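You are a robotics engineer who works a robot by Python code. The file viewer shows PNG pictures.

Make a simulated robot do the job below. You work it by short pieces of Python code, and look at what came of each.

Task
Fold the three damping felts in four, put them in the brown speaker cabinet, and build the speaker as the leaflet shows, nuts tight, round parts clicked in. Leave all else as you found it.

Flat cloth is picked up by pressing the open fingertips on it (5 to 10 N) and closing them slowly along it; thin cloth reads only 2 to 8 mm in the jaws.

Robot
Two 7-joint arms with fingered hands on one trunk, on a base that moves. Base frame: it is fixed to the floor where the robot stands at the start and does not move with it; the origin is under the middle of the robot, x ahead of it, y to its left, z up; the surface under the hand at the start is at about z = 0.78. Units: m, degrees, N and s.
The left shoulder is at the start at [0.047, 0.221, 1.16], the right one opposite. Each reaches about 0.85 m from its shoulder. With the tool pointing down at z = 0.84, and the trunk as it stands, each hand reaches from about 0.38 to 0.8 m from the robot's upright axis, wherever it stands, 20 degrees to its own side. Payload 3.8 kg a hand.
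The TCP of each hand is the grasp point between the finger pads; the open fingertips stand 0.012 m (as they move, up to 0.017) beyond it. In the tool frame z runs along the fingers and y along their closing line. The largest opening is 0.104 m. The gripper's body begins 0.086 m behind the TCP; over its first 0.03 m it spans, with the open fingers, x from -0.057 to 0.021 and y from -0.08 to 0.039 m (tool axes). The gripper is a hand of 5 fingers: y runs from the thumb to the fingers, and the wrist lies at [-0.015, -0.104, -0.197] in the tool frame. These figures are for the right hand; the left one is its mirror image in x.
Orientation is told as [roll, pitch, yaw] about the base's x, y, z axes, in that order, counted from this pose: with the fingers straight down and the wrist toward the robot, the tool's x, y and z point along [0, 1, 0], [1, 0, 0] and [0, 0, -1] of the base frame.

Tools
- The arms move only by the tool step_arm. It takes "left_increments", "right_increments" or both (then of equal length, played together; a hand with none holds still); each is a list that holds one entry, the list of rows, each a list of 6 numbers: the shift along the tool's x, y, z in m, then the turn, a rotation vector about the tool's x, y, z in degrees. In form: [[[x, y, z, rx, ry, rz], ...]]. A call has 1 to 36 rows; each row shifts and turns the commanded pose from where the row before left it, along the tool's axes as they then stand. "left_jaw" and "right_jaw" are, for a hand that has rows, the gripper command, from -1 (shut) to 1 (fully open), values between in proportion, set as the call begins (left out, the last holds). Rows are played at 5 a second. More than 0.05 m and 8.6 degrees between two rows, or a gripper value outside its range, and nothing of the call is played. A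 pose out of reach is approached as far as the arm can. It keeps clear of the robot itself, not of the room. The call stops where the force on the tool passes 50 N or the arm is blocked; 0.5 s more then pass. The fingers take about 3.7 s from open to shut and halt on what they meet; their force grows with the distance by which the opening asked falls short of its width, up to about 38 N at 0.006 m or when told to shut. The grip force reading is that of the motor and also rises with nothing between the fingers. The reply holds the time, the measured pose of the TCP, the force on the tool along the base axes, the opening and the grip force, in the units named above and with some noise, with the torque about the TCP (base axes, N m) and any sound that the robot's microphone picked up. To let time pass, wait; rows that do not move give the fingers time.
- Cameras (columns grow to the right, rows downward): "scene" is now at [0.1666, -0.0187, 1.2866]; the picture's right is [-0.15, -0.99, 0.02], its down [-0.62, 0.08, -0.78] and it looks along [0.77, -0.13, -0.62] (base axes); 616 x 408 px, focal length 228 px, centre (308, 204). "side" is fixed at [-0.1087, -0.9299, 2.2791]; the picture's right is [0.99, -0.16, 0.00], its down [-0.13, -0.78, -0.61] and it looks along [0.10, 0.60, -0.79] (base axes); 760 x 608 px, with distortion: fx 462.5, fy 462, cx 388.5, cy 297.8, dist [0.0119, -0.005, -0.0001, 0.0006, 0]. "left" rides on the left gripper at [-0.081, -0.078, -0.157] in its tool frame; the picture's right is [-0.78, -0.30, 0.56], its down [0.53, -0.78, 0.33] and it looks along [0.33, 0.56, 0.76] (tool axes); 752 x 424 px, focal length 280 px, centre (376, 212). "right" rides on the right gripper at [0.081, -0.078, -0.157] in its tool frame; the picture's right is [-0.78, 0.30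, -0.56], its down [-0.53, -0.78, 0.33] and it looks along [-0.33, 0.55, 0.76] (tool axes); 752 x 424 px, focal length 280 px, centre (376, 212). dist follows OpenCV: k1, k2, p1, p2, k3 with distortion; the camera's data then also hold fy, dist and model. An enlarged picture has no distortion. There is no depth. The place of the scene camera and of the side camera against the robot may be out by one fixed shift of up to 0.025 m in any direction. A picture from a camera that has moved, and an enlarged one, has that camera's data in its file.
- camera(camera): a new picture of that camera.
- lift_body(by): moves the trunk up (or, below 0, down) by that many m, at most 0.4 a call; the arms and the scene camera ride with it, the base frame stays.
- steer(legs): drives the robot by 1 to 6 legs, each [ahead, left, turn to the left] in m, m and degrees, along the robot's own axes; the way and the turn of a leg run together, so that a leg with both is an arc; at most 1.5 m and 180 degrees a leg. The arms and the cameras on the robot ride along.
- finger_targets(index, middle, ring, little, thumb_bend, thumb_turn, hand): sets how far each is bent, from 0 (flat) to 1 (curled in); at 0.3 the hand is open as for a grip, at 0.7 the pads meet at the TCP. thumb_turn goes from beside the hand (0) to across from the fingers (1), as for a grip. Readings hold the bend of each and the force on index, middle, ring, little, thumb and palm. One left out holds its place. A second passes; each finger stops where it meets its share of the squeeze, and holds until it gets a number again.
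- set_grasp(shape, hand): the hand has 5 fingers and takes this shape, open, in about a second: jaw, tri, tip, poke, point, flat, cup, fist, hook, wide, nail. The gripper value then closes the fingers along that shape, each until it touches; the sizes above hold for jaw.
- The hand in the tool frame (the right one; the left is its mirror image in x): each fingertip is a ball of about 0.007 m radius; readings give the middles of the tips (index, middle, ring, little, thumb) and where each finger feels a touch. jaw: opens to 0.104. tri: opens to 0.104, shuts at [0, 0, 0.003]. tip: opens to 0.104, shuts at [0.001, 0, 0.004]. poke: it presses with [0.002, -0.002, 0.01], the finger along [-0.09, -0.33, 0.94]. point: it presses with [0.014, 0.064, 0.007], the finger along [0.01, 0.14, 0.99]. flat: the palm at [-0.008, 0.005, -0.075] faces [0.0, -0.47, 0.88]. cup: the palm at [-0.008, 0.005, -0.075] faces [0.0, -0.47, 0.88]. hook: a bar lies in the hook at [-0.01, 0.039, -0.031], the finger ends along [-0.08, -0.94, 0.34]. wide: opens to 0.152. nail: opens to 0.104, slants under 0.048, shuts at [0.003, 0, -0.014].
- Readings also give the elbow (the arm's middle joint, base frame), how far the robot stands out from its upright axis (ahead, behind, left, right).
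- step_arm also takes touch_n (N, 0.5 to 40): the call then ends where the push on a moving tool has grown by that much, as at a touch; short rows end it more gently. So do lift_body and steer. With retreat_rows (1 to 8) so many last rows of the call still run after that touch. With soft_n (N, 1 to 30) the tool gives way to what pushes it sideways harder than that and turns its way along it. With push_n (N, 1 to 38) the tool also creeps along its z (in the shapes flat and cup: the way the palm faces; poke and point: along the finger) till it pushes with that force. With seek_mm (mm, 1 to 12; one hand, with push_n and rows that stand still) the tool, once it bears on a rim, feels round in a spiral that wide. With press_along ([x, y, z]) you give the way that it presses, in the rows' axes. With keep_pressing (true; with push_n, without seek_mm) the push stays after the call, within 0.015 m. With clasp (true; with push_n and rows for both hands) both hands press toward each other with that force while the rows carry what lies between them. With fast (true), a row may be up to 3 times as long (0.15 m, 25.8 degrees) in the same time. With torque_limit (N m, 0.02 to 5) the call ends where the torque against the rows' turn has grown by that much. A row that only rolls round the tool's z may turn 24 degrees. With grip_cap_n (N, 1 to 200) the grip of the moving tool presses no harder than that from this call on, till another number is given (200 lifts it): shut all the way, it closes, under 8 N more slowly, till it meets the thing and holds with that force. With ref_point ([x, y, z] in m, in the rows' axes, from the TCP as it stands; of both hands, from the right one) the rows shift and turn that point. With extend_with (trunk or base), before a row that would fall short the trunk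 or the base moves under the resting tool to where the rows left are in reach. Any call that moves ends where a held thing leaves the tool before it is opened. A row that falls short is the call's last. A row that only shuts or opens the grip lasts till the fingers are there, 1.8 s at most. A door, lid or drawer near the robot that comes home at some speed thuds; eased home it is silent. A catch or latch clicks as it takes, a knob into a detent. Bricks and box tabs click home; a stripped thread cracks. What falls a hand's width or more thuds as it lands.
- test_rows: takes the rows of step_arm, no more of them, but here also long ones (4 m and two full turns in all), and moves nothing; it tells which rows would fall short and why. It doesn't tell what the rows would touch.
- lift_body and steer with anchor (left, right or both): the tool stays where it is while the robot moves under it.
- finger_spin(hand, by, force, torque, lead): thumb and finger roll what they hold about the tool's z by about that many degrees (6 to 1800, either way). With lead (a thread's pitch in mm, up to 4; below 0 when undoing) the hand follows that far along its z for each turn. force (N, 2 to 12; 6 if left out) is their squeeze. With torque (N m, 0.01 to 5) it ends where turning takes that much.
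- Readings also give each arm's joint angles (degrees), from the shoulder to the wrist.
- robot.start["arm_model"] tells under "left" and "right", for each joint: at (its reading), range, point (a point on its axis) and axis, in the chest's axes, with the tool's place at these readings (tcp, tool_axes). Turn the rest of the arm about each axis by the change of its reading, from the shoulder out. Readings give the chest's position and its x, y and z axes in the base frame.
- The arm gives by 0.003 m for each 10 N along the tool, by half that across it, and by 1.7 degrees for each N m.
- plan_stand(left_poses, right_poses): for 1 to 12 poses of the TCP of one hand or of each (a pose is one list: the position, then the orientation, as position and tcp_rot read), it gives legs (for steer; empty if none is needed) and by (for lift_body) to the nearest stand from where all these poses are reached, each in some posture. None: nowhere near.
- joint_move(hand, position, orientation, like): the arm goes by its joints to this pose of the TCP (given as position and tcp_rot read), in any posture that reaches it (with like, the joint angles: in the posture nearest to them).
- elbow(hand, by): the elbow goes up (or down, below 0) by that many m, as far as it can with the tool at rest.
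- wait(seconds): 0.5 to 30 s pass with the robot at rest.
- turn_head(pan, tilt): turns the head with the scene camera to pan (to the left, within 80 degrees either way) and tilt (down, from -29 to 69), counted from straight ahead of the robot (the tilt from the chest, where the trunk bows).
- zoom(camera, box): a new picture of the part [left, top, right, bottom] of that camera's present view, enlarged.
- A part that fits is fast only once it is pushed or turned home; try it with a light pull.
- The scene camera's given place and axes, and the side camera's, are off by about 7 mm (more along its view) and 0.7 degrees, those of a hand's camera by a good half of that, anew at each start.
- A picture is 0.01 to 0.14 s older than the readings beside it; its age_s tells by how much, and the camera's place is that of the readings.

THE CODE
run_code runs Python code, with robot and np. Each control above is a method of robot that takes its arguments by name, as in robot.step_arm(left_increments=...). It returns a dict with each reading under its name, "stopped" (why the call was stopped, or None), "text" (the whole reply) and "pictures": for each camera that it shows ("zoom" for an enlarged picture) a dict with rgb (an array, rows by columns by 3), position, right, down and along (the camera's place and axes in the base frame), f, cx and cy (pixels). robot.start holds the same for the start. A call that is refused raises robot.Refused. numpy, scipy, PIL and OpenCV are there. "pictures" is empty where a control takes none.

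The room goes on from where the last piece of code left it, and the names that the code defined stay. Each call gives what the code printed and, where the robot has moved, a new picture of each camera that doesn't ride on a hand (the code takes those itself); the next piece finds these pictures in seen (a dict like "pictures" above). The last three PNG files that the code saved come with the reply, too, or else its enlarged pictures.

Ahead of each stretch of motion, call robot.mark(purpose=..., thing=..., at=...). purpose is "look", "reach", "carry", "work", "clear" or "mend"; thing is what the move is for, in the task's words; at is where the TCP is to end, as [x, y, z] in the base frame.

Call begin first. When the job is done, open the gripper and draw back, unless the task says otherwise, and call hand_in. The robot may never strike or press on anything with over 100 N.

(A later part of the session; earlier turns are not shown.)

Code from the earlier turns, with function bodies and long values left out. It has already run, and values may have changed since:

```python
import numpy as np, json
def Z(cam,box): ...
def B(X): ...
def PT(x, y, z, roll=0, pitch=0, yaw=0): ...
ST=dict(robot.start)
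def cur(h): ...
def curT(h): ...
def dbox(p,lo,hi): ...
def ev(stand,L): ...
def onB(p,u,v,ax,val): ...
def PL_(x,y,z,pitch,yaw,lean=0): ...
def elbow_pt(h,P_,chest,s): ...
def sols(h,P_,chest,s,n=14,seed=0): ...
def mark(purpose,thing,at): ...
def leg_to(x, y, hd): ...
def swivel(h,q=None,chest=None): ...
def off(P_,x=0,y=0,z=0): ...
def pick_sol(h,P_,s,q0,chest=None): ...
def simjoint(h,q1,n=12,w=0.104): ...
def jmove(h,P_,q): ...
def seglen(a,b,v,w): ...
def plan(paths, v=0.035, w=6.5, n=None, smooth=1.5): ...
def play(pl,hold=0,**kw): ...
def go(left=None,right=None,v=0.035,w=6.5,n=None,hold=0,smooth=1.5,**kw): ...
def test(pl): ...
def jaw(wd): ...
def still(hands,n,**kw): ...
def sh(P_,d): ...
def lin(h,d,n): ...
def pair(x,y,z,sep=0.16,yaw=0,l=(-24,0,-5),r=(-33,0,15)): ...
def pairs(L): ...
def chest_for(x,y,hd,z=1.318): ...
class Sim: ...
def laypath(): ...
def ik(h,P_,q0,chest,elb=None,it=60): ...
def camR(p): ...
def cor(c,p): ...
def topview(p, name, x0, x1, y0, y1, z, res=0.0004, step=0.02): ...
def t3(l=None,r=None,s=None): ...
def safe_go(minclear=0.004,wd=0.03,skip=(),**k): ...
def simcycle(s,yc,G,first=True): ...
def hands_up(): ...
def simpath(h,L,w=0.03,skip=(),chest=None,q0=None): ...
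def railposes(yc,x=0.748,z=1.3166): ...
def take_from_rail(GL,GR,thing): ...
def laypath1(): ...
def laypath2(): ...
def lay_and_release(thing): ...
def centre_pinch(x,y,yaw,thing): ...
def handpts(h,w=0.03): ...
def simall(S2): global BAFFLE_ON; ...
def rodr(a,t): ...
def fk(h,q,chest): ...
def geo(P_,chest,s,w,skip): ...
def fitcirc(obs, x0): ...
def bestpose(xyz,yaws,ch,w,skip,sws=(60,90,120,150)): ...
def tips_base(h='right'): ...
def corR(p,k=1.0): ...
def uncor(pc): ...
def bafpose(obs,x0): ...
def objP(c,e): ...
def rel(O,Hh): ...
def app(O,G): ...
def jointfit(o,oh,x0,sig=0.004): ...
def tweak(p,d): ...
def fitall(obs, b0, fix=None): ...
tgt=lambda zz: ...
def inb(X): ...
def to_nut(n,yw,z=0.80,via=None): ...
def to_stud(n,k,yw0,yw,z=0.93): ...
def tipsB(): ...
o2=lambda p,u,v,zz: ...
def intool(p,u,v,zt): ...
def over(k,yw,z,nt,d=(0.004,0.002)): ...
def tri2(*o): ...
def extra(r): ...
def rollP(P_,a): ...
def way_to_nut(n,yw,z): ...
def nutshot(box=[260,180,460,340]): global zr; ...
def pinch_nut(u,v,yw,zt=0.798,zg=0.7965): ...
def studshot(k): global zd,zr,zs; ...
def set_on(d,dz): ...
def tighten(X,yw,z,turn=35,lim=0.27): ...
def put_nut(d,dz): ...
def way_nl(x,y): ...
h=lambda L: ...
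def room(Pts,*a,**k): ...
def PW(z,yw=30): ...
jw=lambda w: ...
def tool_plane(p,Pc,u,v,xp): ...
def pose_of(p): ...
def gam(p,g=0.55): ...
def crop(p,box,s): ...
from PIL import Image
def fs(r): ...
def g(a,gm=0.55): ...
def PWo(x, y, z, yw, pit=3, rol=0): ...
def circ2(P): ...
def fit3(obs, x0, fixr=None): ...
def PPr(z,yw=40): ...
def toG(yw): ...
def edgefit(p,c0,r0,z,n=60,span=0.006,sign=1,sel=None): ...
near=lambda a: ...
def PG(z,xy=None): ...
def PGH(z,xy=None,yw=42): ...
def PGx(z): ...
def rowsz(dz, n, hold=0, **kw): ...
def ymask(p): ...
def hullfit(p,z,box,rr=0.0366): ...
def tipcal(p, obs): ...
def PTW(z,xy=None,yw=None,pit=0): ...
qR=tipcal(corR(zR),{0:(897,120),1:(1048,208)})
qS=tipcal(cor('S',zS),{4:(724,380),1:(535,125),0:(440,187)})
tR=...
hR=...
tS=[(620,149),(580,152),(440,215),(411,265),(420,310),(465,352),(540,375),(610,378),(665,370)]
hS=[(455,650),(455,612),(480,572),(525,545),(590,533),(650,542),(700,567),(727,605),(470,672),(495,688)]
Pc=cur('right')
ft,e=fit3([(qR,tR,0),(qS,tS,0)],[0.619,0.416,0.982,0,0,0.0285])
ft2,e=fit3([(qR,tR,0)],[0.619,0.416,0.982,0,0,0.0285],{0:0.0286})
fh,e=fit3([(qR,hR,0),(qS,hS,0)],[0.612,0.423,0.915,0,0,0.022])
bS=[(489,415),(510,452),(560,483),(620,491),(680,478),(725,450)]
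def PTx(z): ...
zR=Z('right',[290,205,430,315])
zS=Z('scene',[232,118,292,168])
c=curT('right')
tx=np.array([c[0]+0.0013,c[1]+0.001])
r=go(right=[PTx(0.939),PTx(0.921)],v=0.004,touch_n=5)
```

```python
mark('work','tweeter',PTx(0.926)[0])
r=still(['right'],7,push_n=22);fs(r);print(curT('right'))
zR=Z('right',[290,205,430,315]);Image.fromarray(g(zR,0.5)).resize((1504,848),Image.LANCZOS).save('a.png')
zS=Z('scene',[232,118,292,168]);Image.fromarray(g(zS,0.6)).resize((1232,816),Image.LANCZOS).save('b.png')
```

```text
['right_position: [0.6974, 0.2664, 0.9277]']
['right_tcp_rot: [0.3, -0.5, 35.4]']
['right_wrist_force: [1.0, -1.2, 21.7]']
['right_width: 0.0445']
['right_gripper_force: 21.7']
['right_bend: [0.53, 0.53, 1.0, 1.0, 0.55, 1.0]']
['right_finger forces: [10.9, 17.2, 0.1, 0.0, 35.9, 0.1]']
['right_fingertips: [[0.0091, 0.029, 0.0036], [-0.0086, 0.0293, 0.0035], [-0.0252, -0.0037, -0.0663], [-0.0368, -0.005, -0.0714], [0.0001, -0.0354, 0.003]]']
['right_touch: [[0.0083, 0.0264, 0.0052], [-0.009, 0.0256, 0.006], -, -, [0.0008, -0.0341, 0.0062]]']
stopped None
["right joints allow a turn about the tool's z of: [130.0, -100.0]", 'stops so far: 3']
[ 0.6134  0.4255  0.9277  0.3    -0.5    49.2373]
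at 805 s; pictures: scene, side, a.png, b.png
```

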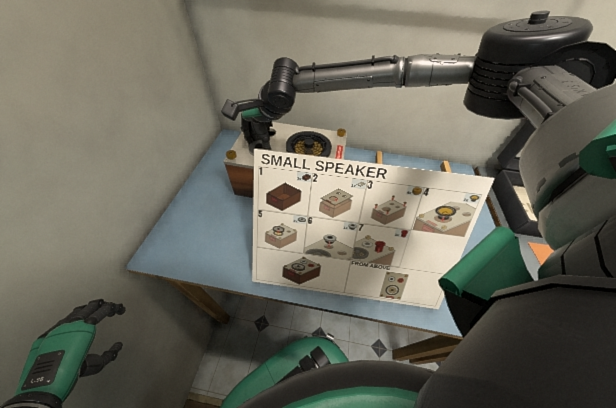

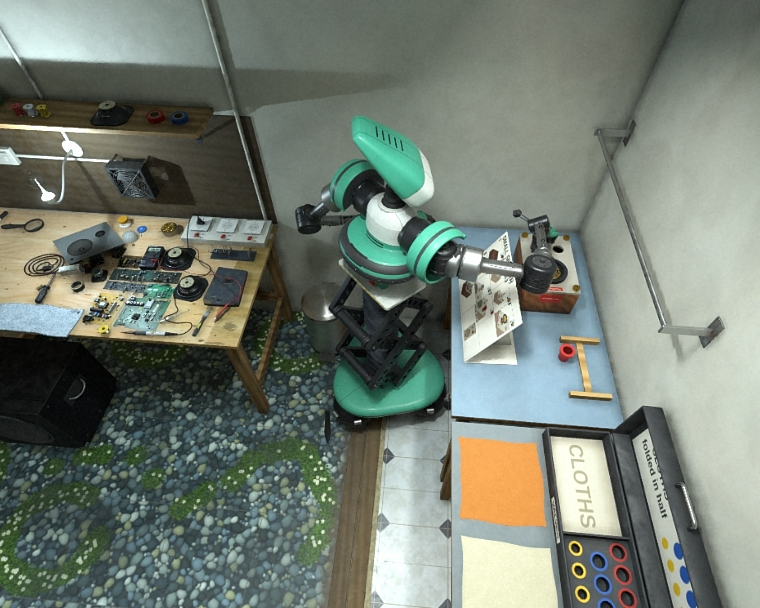

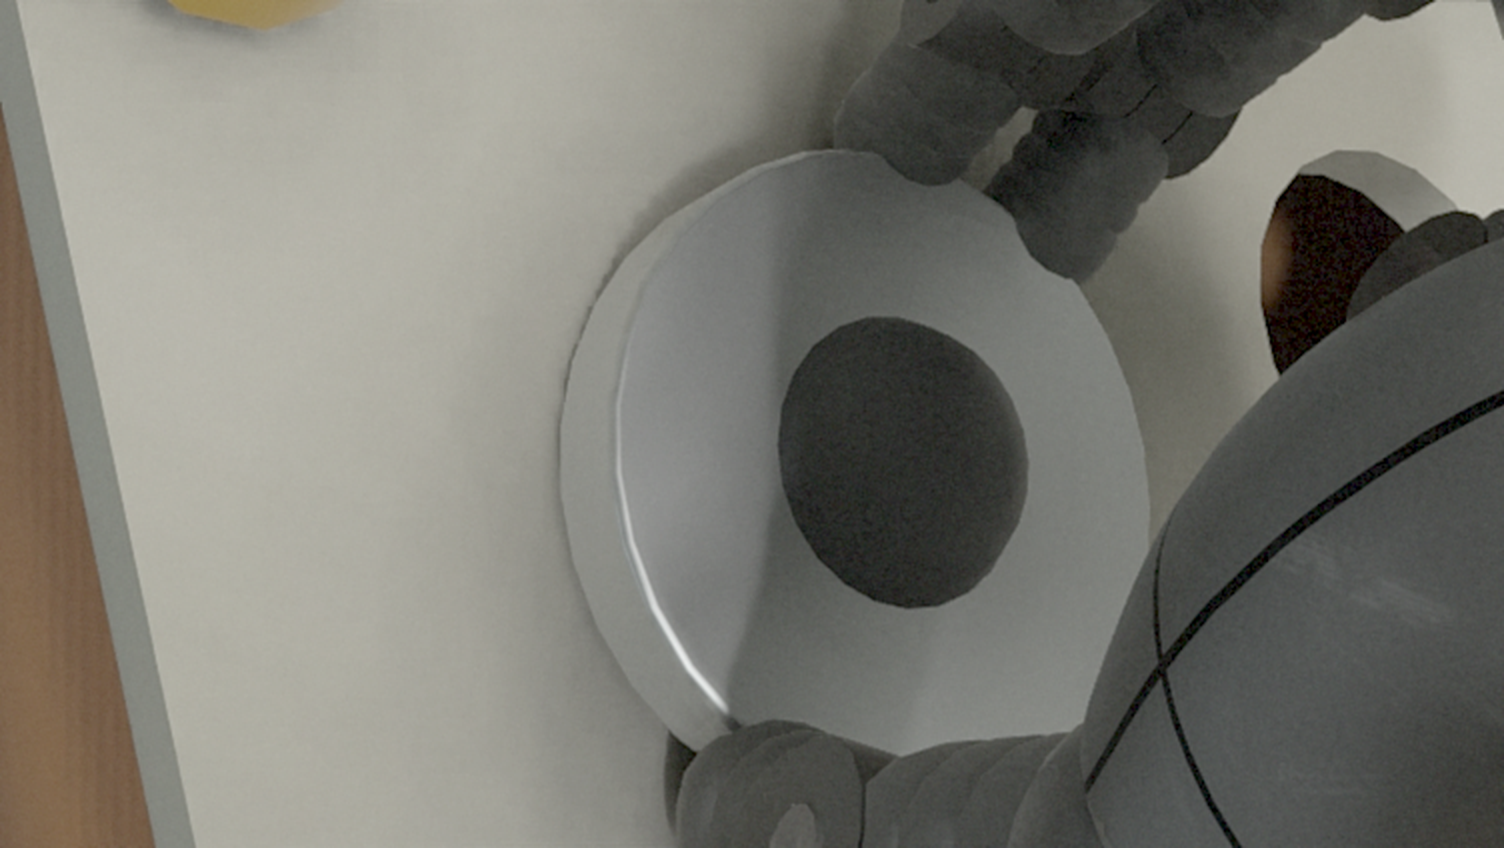

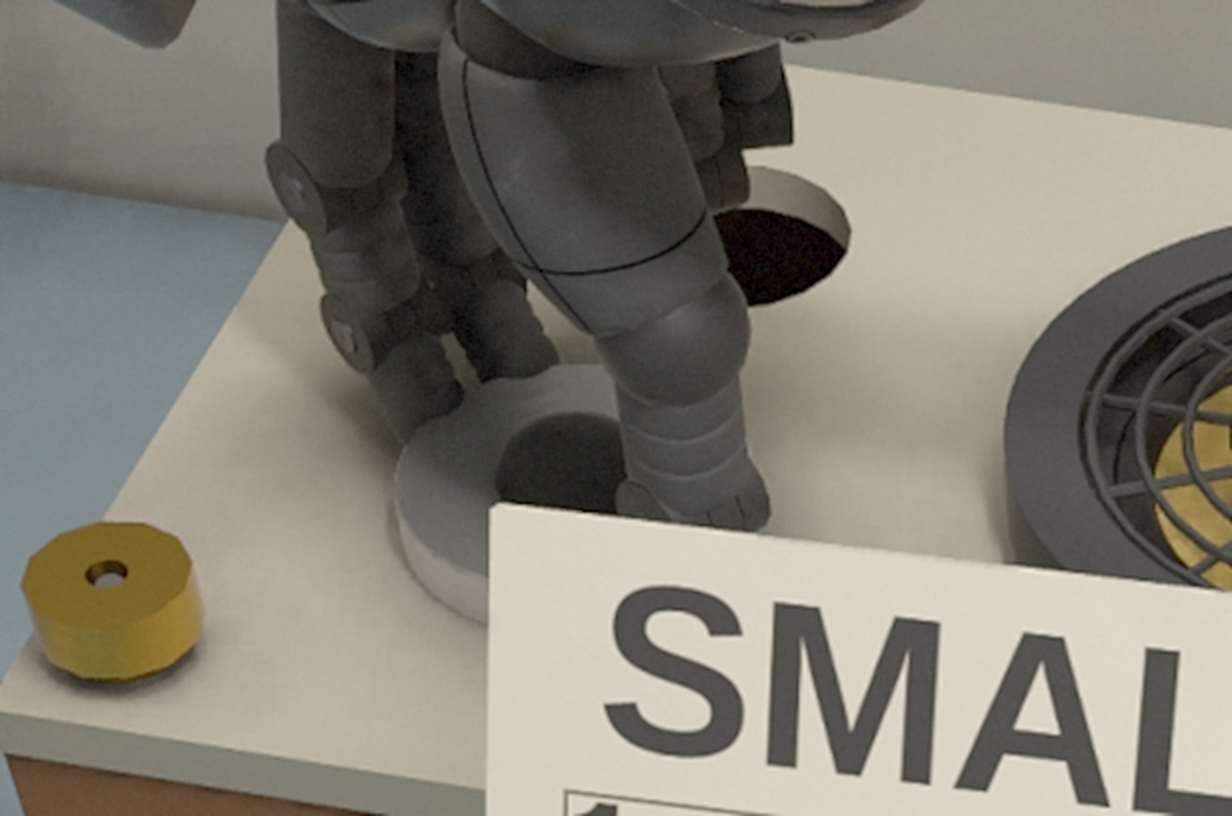

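```python
mark('work','tweeter',PTx(0.936)[0])
r=rowsz(-0.011,2,right_jaw=jaw(0.062));print(ST['right_wrist_force'],curT('right'),ST['right_width']);extra(r)
r=rowsz(-0.015,2);print(ST['right_wrist_force'],curT('right'),ST['right_width']);extra(r)
zR=Z('right',[290,205,430,315]);Image.fromarray(g(zR,0.5)).resize((1504,848),Image.LANCZOS).save('a.png')
zS=Z('scene',[232,118,292,168]);Image.fromarray(g(zS,0.6)).resize((1232,816),Image.LANCZOS).save('b.png')
```

```text
[0.6, 0.5, 3.8] [ 0.613   0.4252  0.9278  0.3    -0.4    49.2373] 0.0536
["right joints allow a turn about the tool's z of: [130.0, -100.0]", 'stops so far: 3']
[0.4, 0.4, 0.2] [ 0.612   0.4241  0.9406  0.3    -0.3    49.3373] 0.0524
["right joints allow a turn about the tool's z of: [140.0, -100.0]", 'stops so far: 3']
at 807 s; pictures: scene, side, a.png, b.png
```

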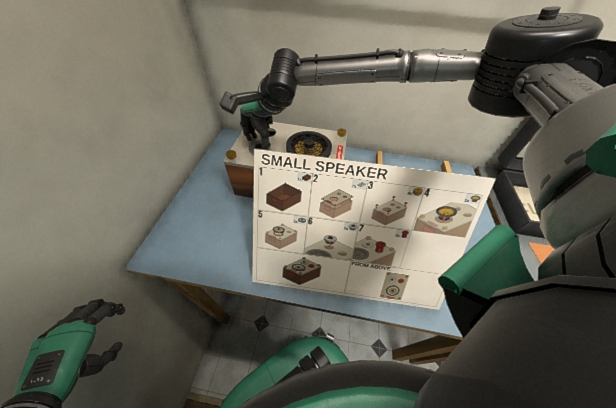

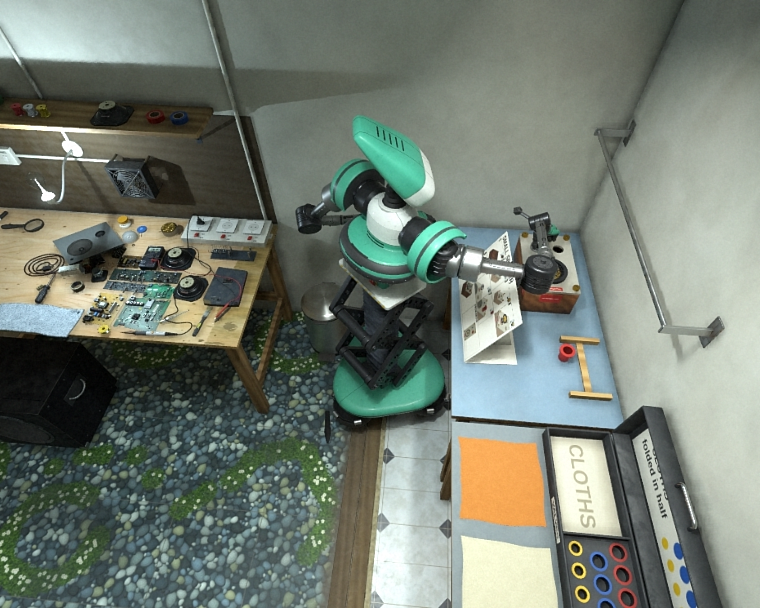

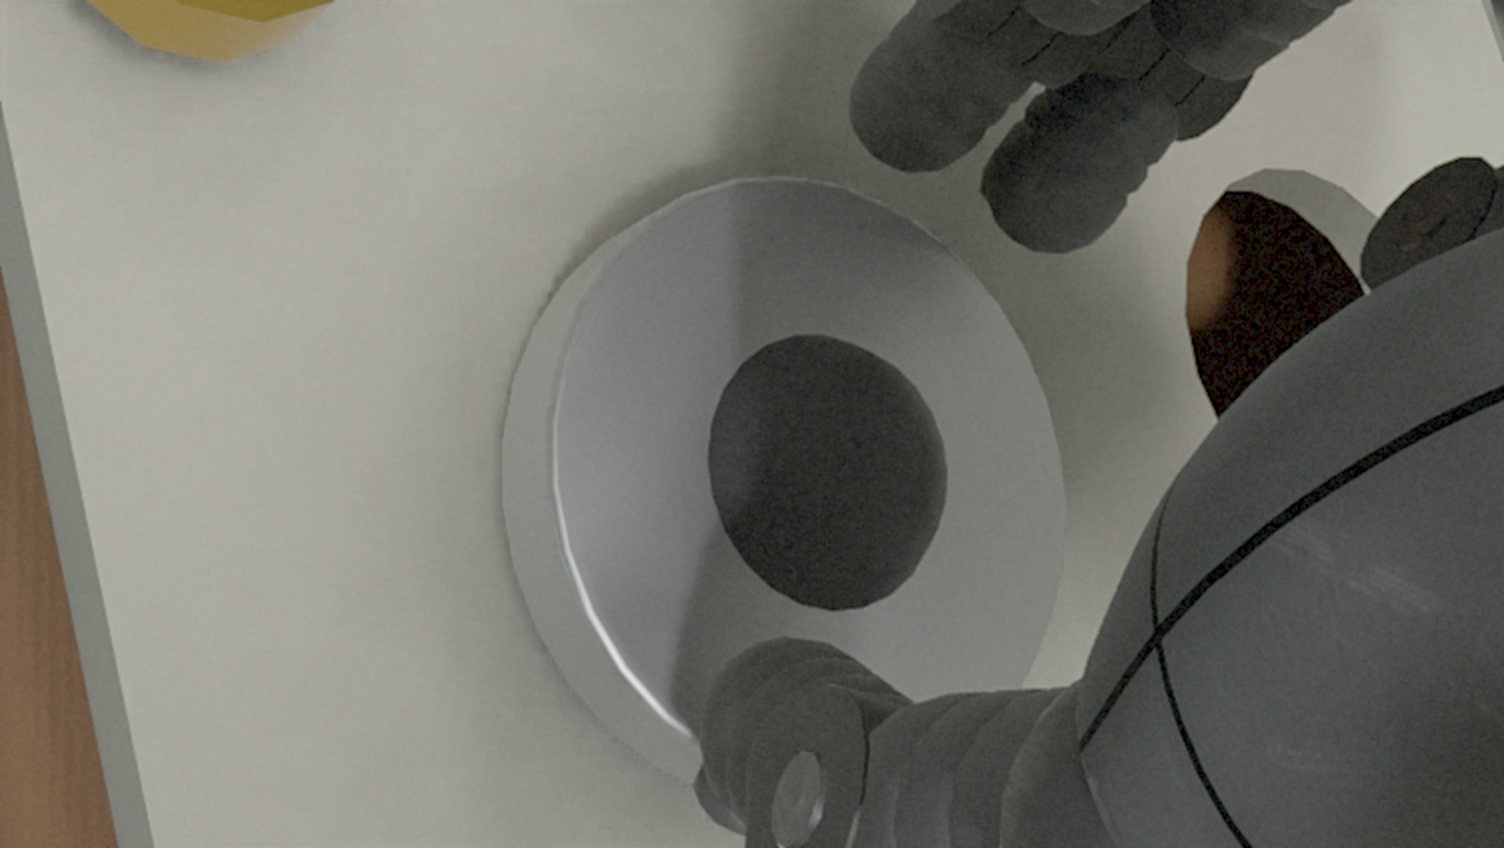

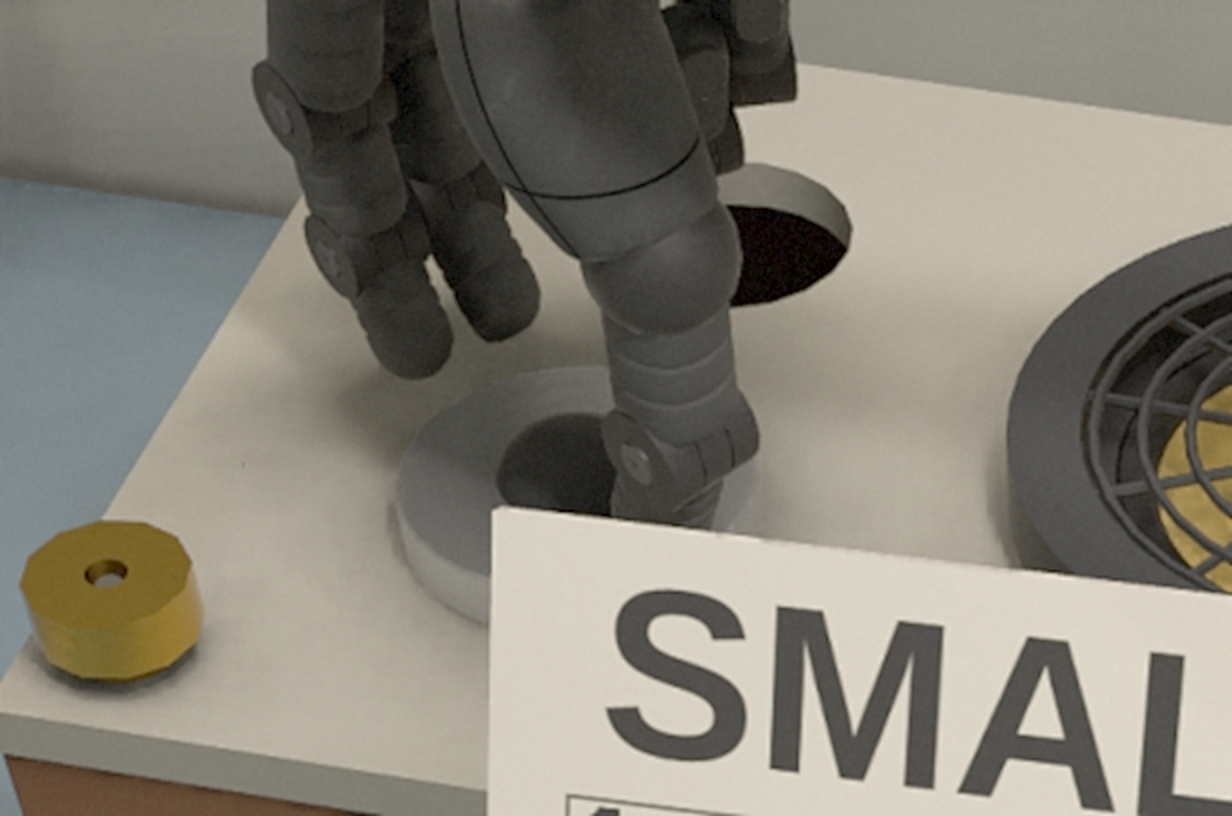

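```python
print(ST['right_fingertips'])
r=rowsz(0.0,1,right_jaw=jaw(0.030));fs(r)
```

```text
[[0.0078, 0.0353, 0.0033], [-0.0085, 0.035, 0.0039], [-0.0253, -0.0069, -0.0559], [-0.0361, -0.0071, -0.0628], [-0.0003, -0.0319, 0.003]]
['right_position: [0.6957, 0.2655, 0.9402]']
['right_tcp_rot: [0.3, -0.2, 35.5]']
['right_wrist_force: [0.3, 0.4, 0.2]']
['right_width: 0.0289']
['right_gripper_force: 0.1']
['right_bend: [0.58, 0.59, 0.95, 0.96, 0.59, 1.0]']
['right_finger forces: [0.1, 0.0, 0.0, 0.0, 0.0, 0.1]']
['right_fingertips: [[0.0081, 0.0219, 0.0037], [-0.0084, 0.0211, 0.0042], [-0.0255, -0.0071, -0.0543], [-0.0366, -0.0072, -0.0628], [0.0001, -0.0224, 0.0025]]']
[]
stopped None
["right joints allow a turn about the tool's z of: [140.0, -100.0]", 'stops so far: 3']
at 808 s; pictures: scene, side
```

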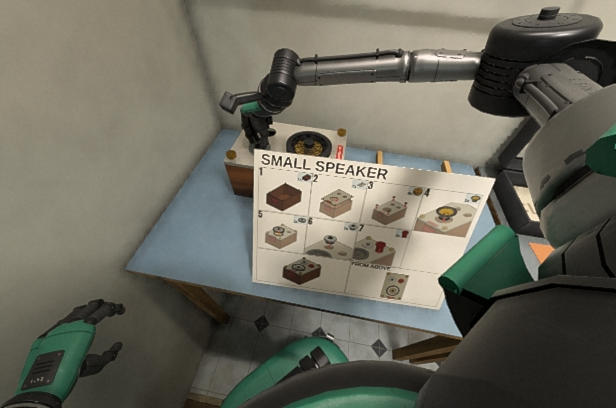

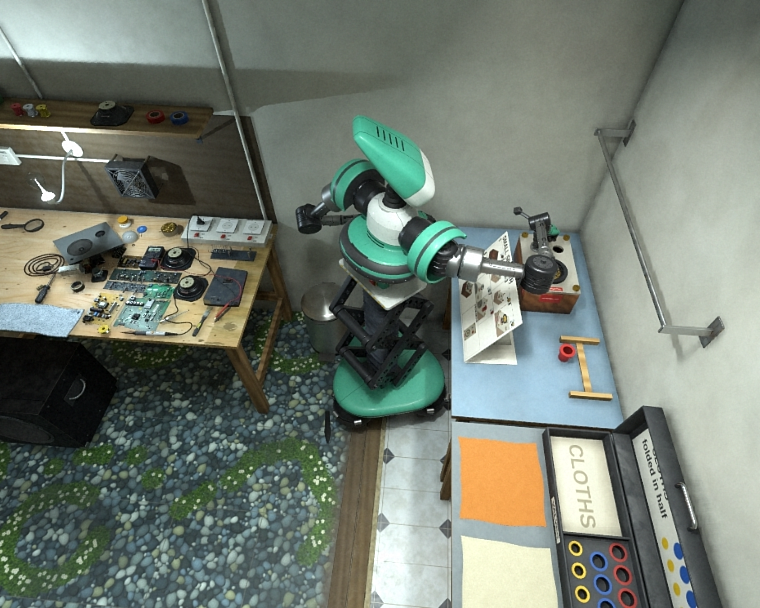

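```python
zS0=Z('scene',[232,118,292,168])
r=still(['right'],8,push_n=25);fs(r);print(curT('right'))
zR=Z('right',[290,205,430,315]);Image.fromarray(g(zR,0.5)).resize((1504,848),Image.LANCZOS).save('a.png')
zS=Z('scene',[232,118,292,168]);Image.fromarray(g(zS,0.6)).resize((1232,816),Image.LANCZOS).save('b.png')
```

```text
['right_position: [0.6972, 0.2666, 0.9375]']
['right_tcp_rot: [0.4, -1.0, 35.5]']
['right_wrist_force: [-0.1, -2.4, 25.7]']
['right_width: 0.0308']
['right_gripper_force: 0.0']
['right_bend: [0.59, 0.59, 0.95, 0.96, 0.58, 1.0]']
['right_finger forces: [7.1, 4.7, 0.0, 0.0, 14.1, 0.1]']
['right_fingertips: [[0.0086, 0.0208, 0.0038], [-0.0086, 0.0218, 0.0026], [-0.0255, -0.0071, -0.0543], [-0.0366, -0.0072, -0.0628], [0.0001, -0.0224, 0.003]]']
['right_touch: [[0.0083, 0.0222, 0.0113], [-0.0126, 0.0201, 0.0111], -, -, [0.0034, -0.0261, 0.012]]']
stopped None
["right joints allow a turn about the tool's z of: [130.0, -100.0]", 'stops so far: 3']
[ 0.6132  0.4256  0.9375  0.4    -1.     49.3373]
at 810 s; pictures: scene, side, a.png, b.png
```

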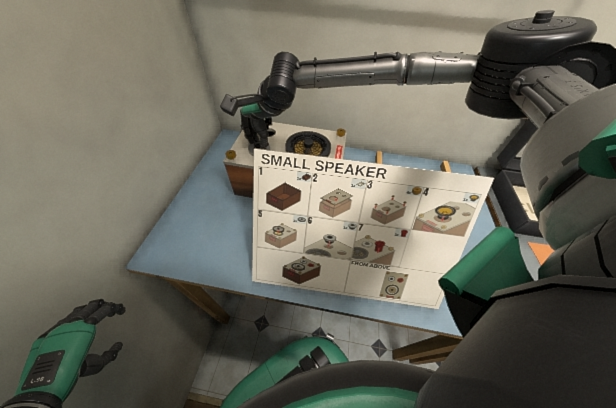

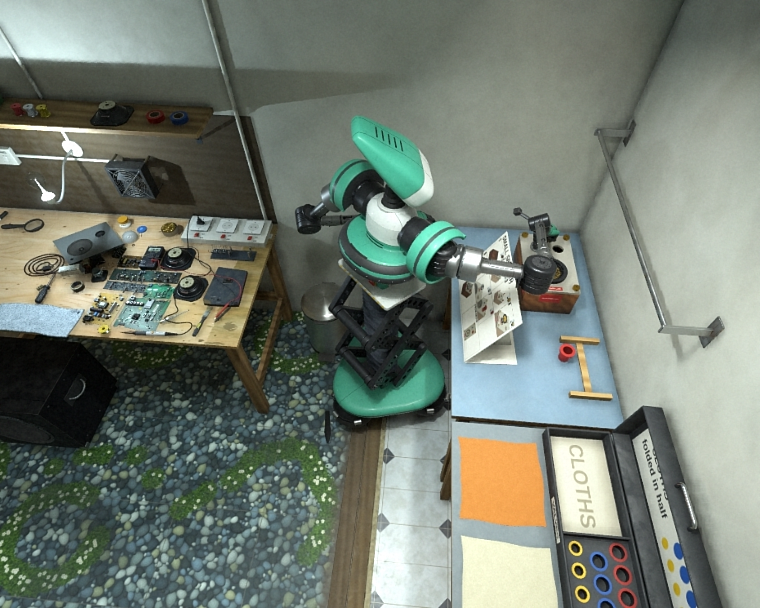

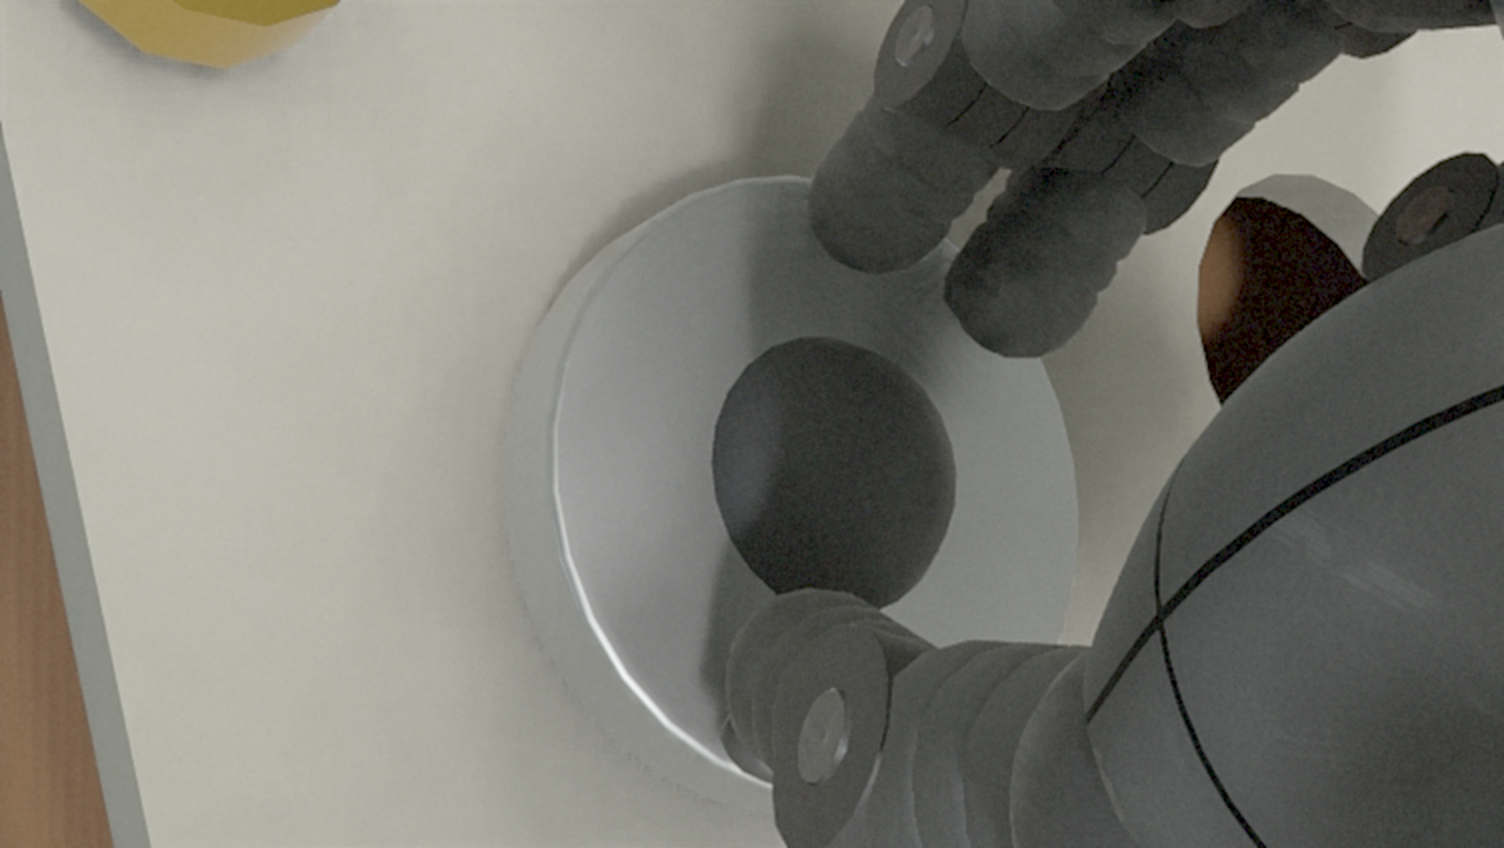

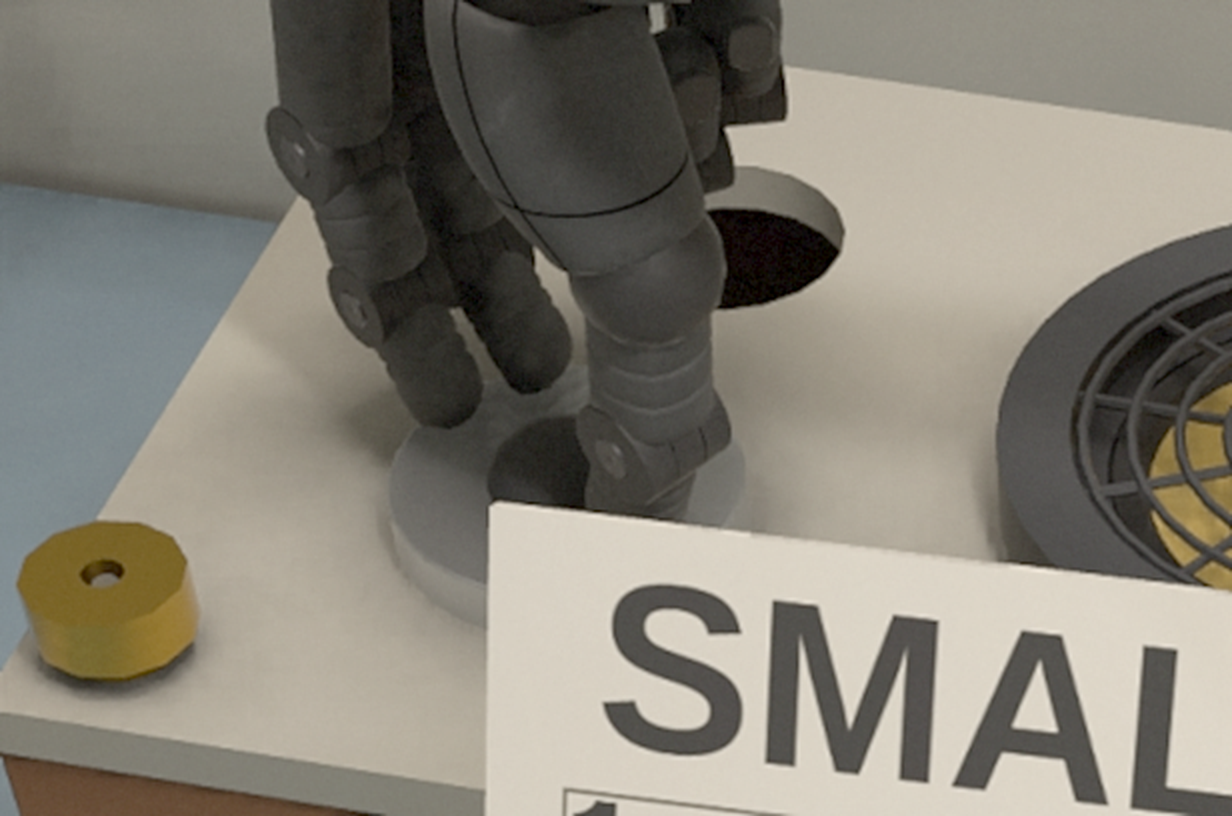

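```python
r=still(['right'],7,push_n=37);fs(r);print(curT('right'))
zR=Z('right',[290,205,430,315]);Image.fromarray(g(zR,0.5)).resize((1504,848),Image.LANCZOS).save('a.png')
zS=Z('scene',[232,118,292,168]);Image.fromarray(g(zS,0.6)).resize((1232,816),Image.LANCZOS).save('b.png')
```

```text
['right_position: [0.6951, 0.2671, 0.9345]']
['right_tcp_rot: [0.5, -0.7, 35.6]']
['right_wrist_force: [-5.2, -5.0, 32.6]']
['right_width: 0.0258']
['right_gripper_force: 8.1']
['right_bend: [0.7, 0.66, 0.98, 0.99, 0.61, 1.0]']
['right_finger forces: [4.8, 8.5, 0.0, 0.1, 27.3, 0.0]']
['right_fingertips: [[0.0075, 0.0124, 0.001], [-0.0088, 0.0155, 0.0013], [-0.0252, -0.0078, -0.0601], [-0.0365, -0.0071, -0.0657], [-0.0005, -0.0121, 0.0006]]']
['right_touch: [[0.0054, 0.0117, 0.0085], [-0.0055, 0.0116, 0.0078], -, -, [0.0015, -0.0117, 0.0079]]']
stopped None
["right joints allow a turn about the tool's z of: [130.0, -100.0]", 'heard: snap', 'stops so far: 3']
[ 0.611   0.4256  0.9345  0.5    -0.7    49.4373]
at 812 s; pictures: scene, side, a.png, b.png
```

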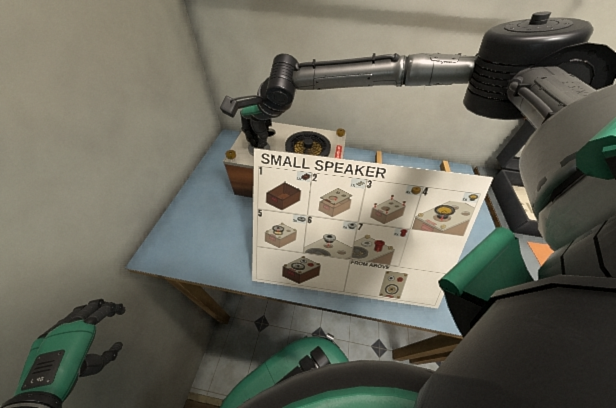

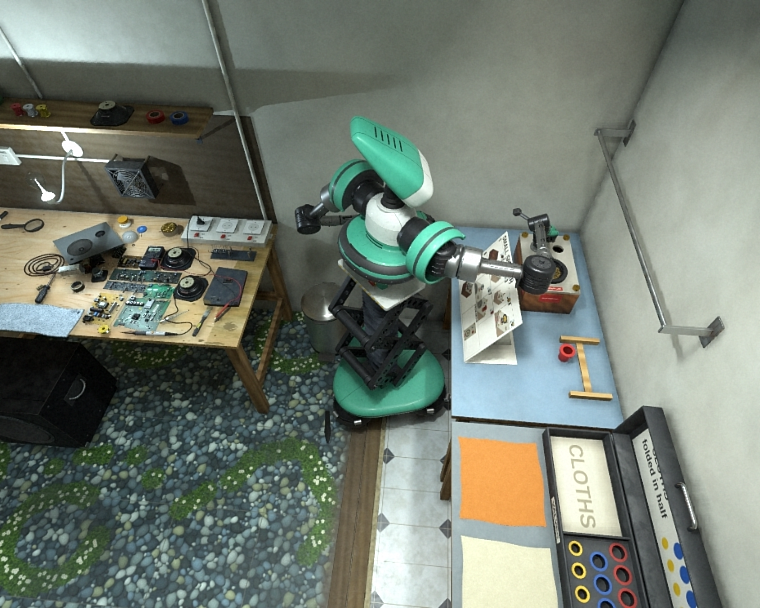

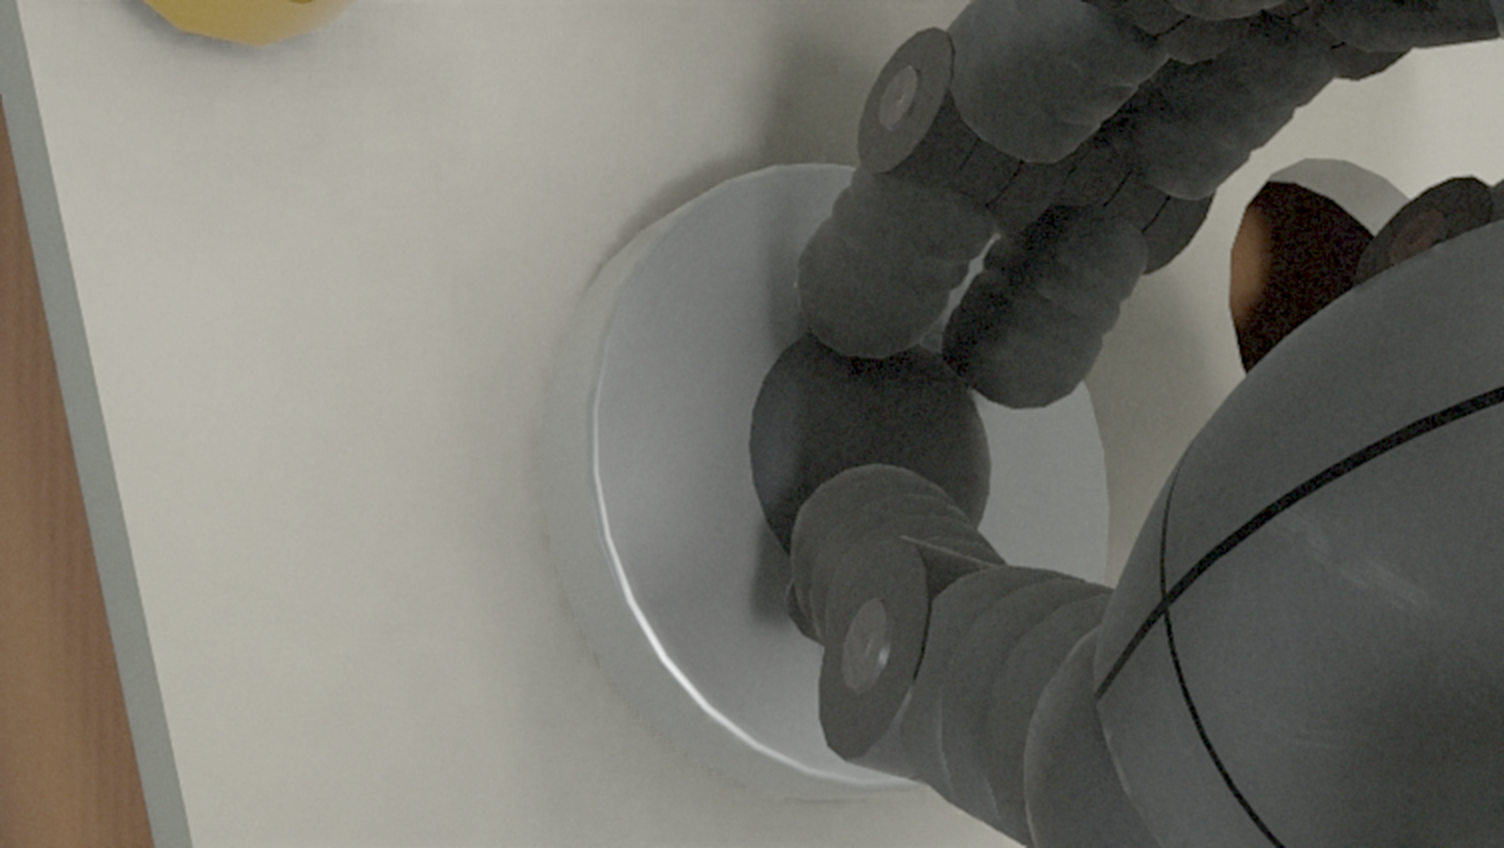

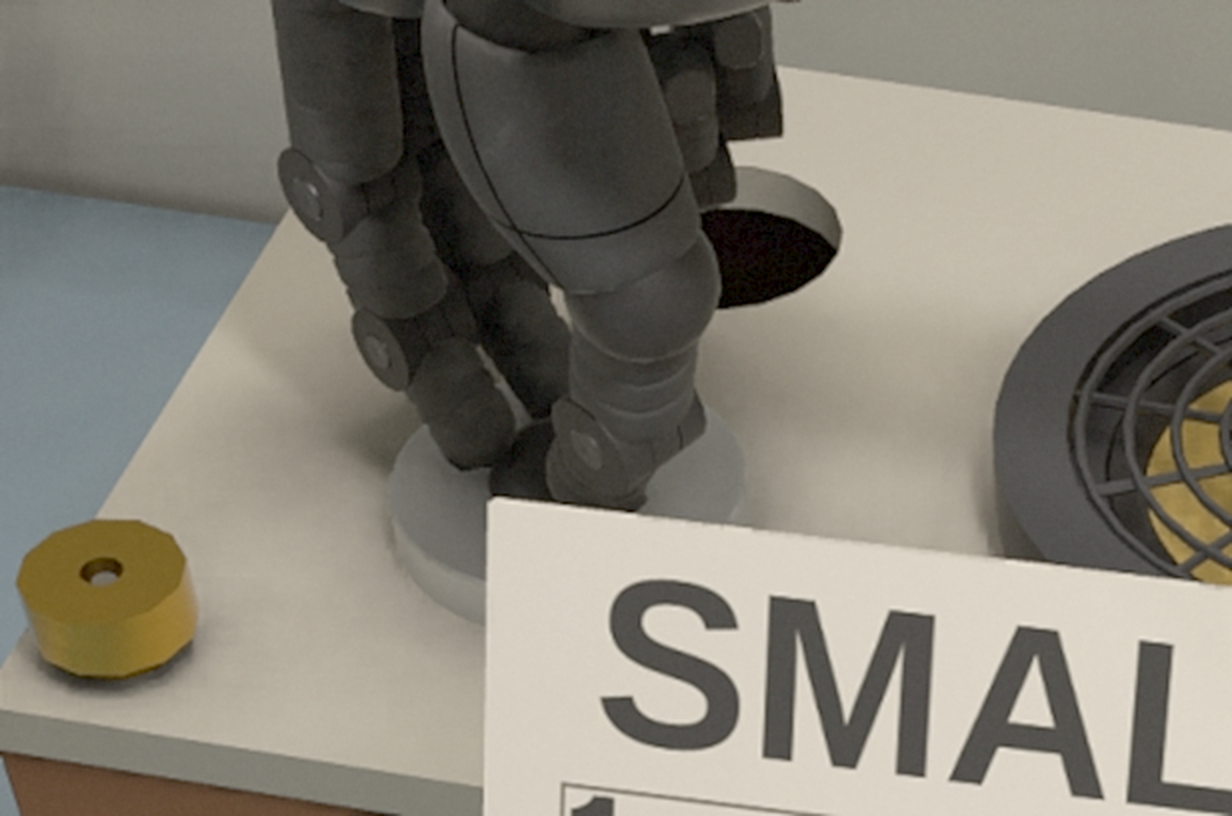

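```python
mark('work','tweeter',PTx(0.9285)[0])
r=rowsz(-0.023,3);print(ST['right_wrist_force'],curT('right'),ST['right_width']);extra(r)
r=rowsz(0.0,1,right_jaw=jaw(0.064));fs(r);print(curT('right'))
zR=Z('right',[290,205,430,315]);Image.fromarray(g(zR,0.5)).resize((1504,848),Image.LANCZOS).save('a.png')
zS=Z('scene',[232,118,292,168])
A=g(zS0,0.6);Bq=g(zS,0.6)
Image.fromarray(np.vstack([A[150:360,:420],Bq[150:360,:420]])).resize((1260,1260),Image.LANCZOS).save('b.png')
```

```text
[0.2, 0.6, 0.3] [ 0.6127  0.4244  0.9373  0.4    -0.3    49.3373] 0.0266
["right joints allow a turn about the tool's z of: [140.0, -100.0]", 'stops so far: 3']
['right_position: [0.6965, 0.2657, 0.9372]']
['right_tcp_rot: [0.3, -0.2, 35.5]']
['right_wrist_force: [0.3, 0.4, 0.2]']
['right_width: 0.0627']
['right_gripper_force: 0.0']
['right_bend: [0.45, 0.46, 0.95, 0.96, 0.47, 1.0]']
['right_finger forces: [0.0, 0.0, 0.0, 0.0, 0.0, 0.0]']
['right_fingertips: [[0.0089, 0.0389, 0.0042], [-0.0086, 0.0382, 0.0024], [-0.025, -0.0071, -0.0541], [-0.036, -0.0083, -0.0617], [-0.0006, -0.0396, 0.0035]]']
[]
stopped None
["right joints allow a turn about the tool's z of: [140.0, -100.0]", 'stops so far: 3']
[ 0.6127  0.4246  0.9372  0.3    -0.2    49.3373]
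at 814 s; pictures: scene, side, a.png, b.png
```

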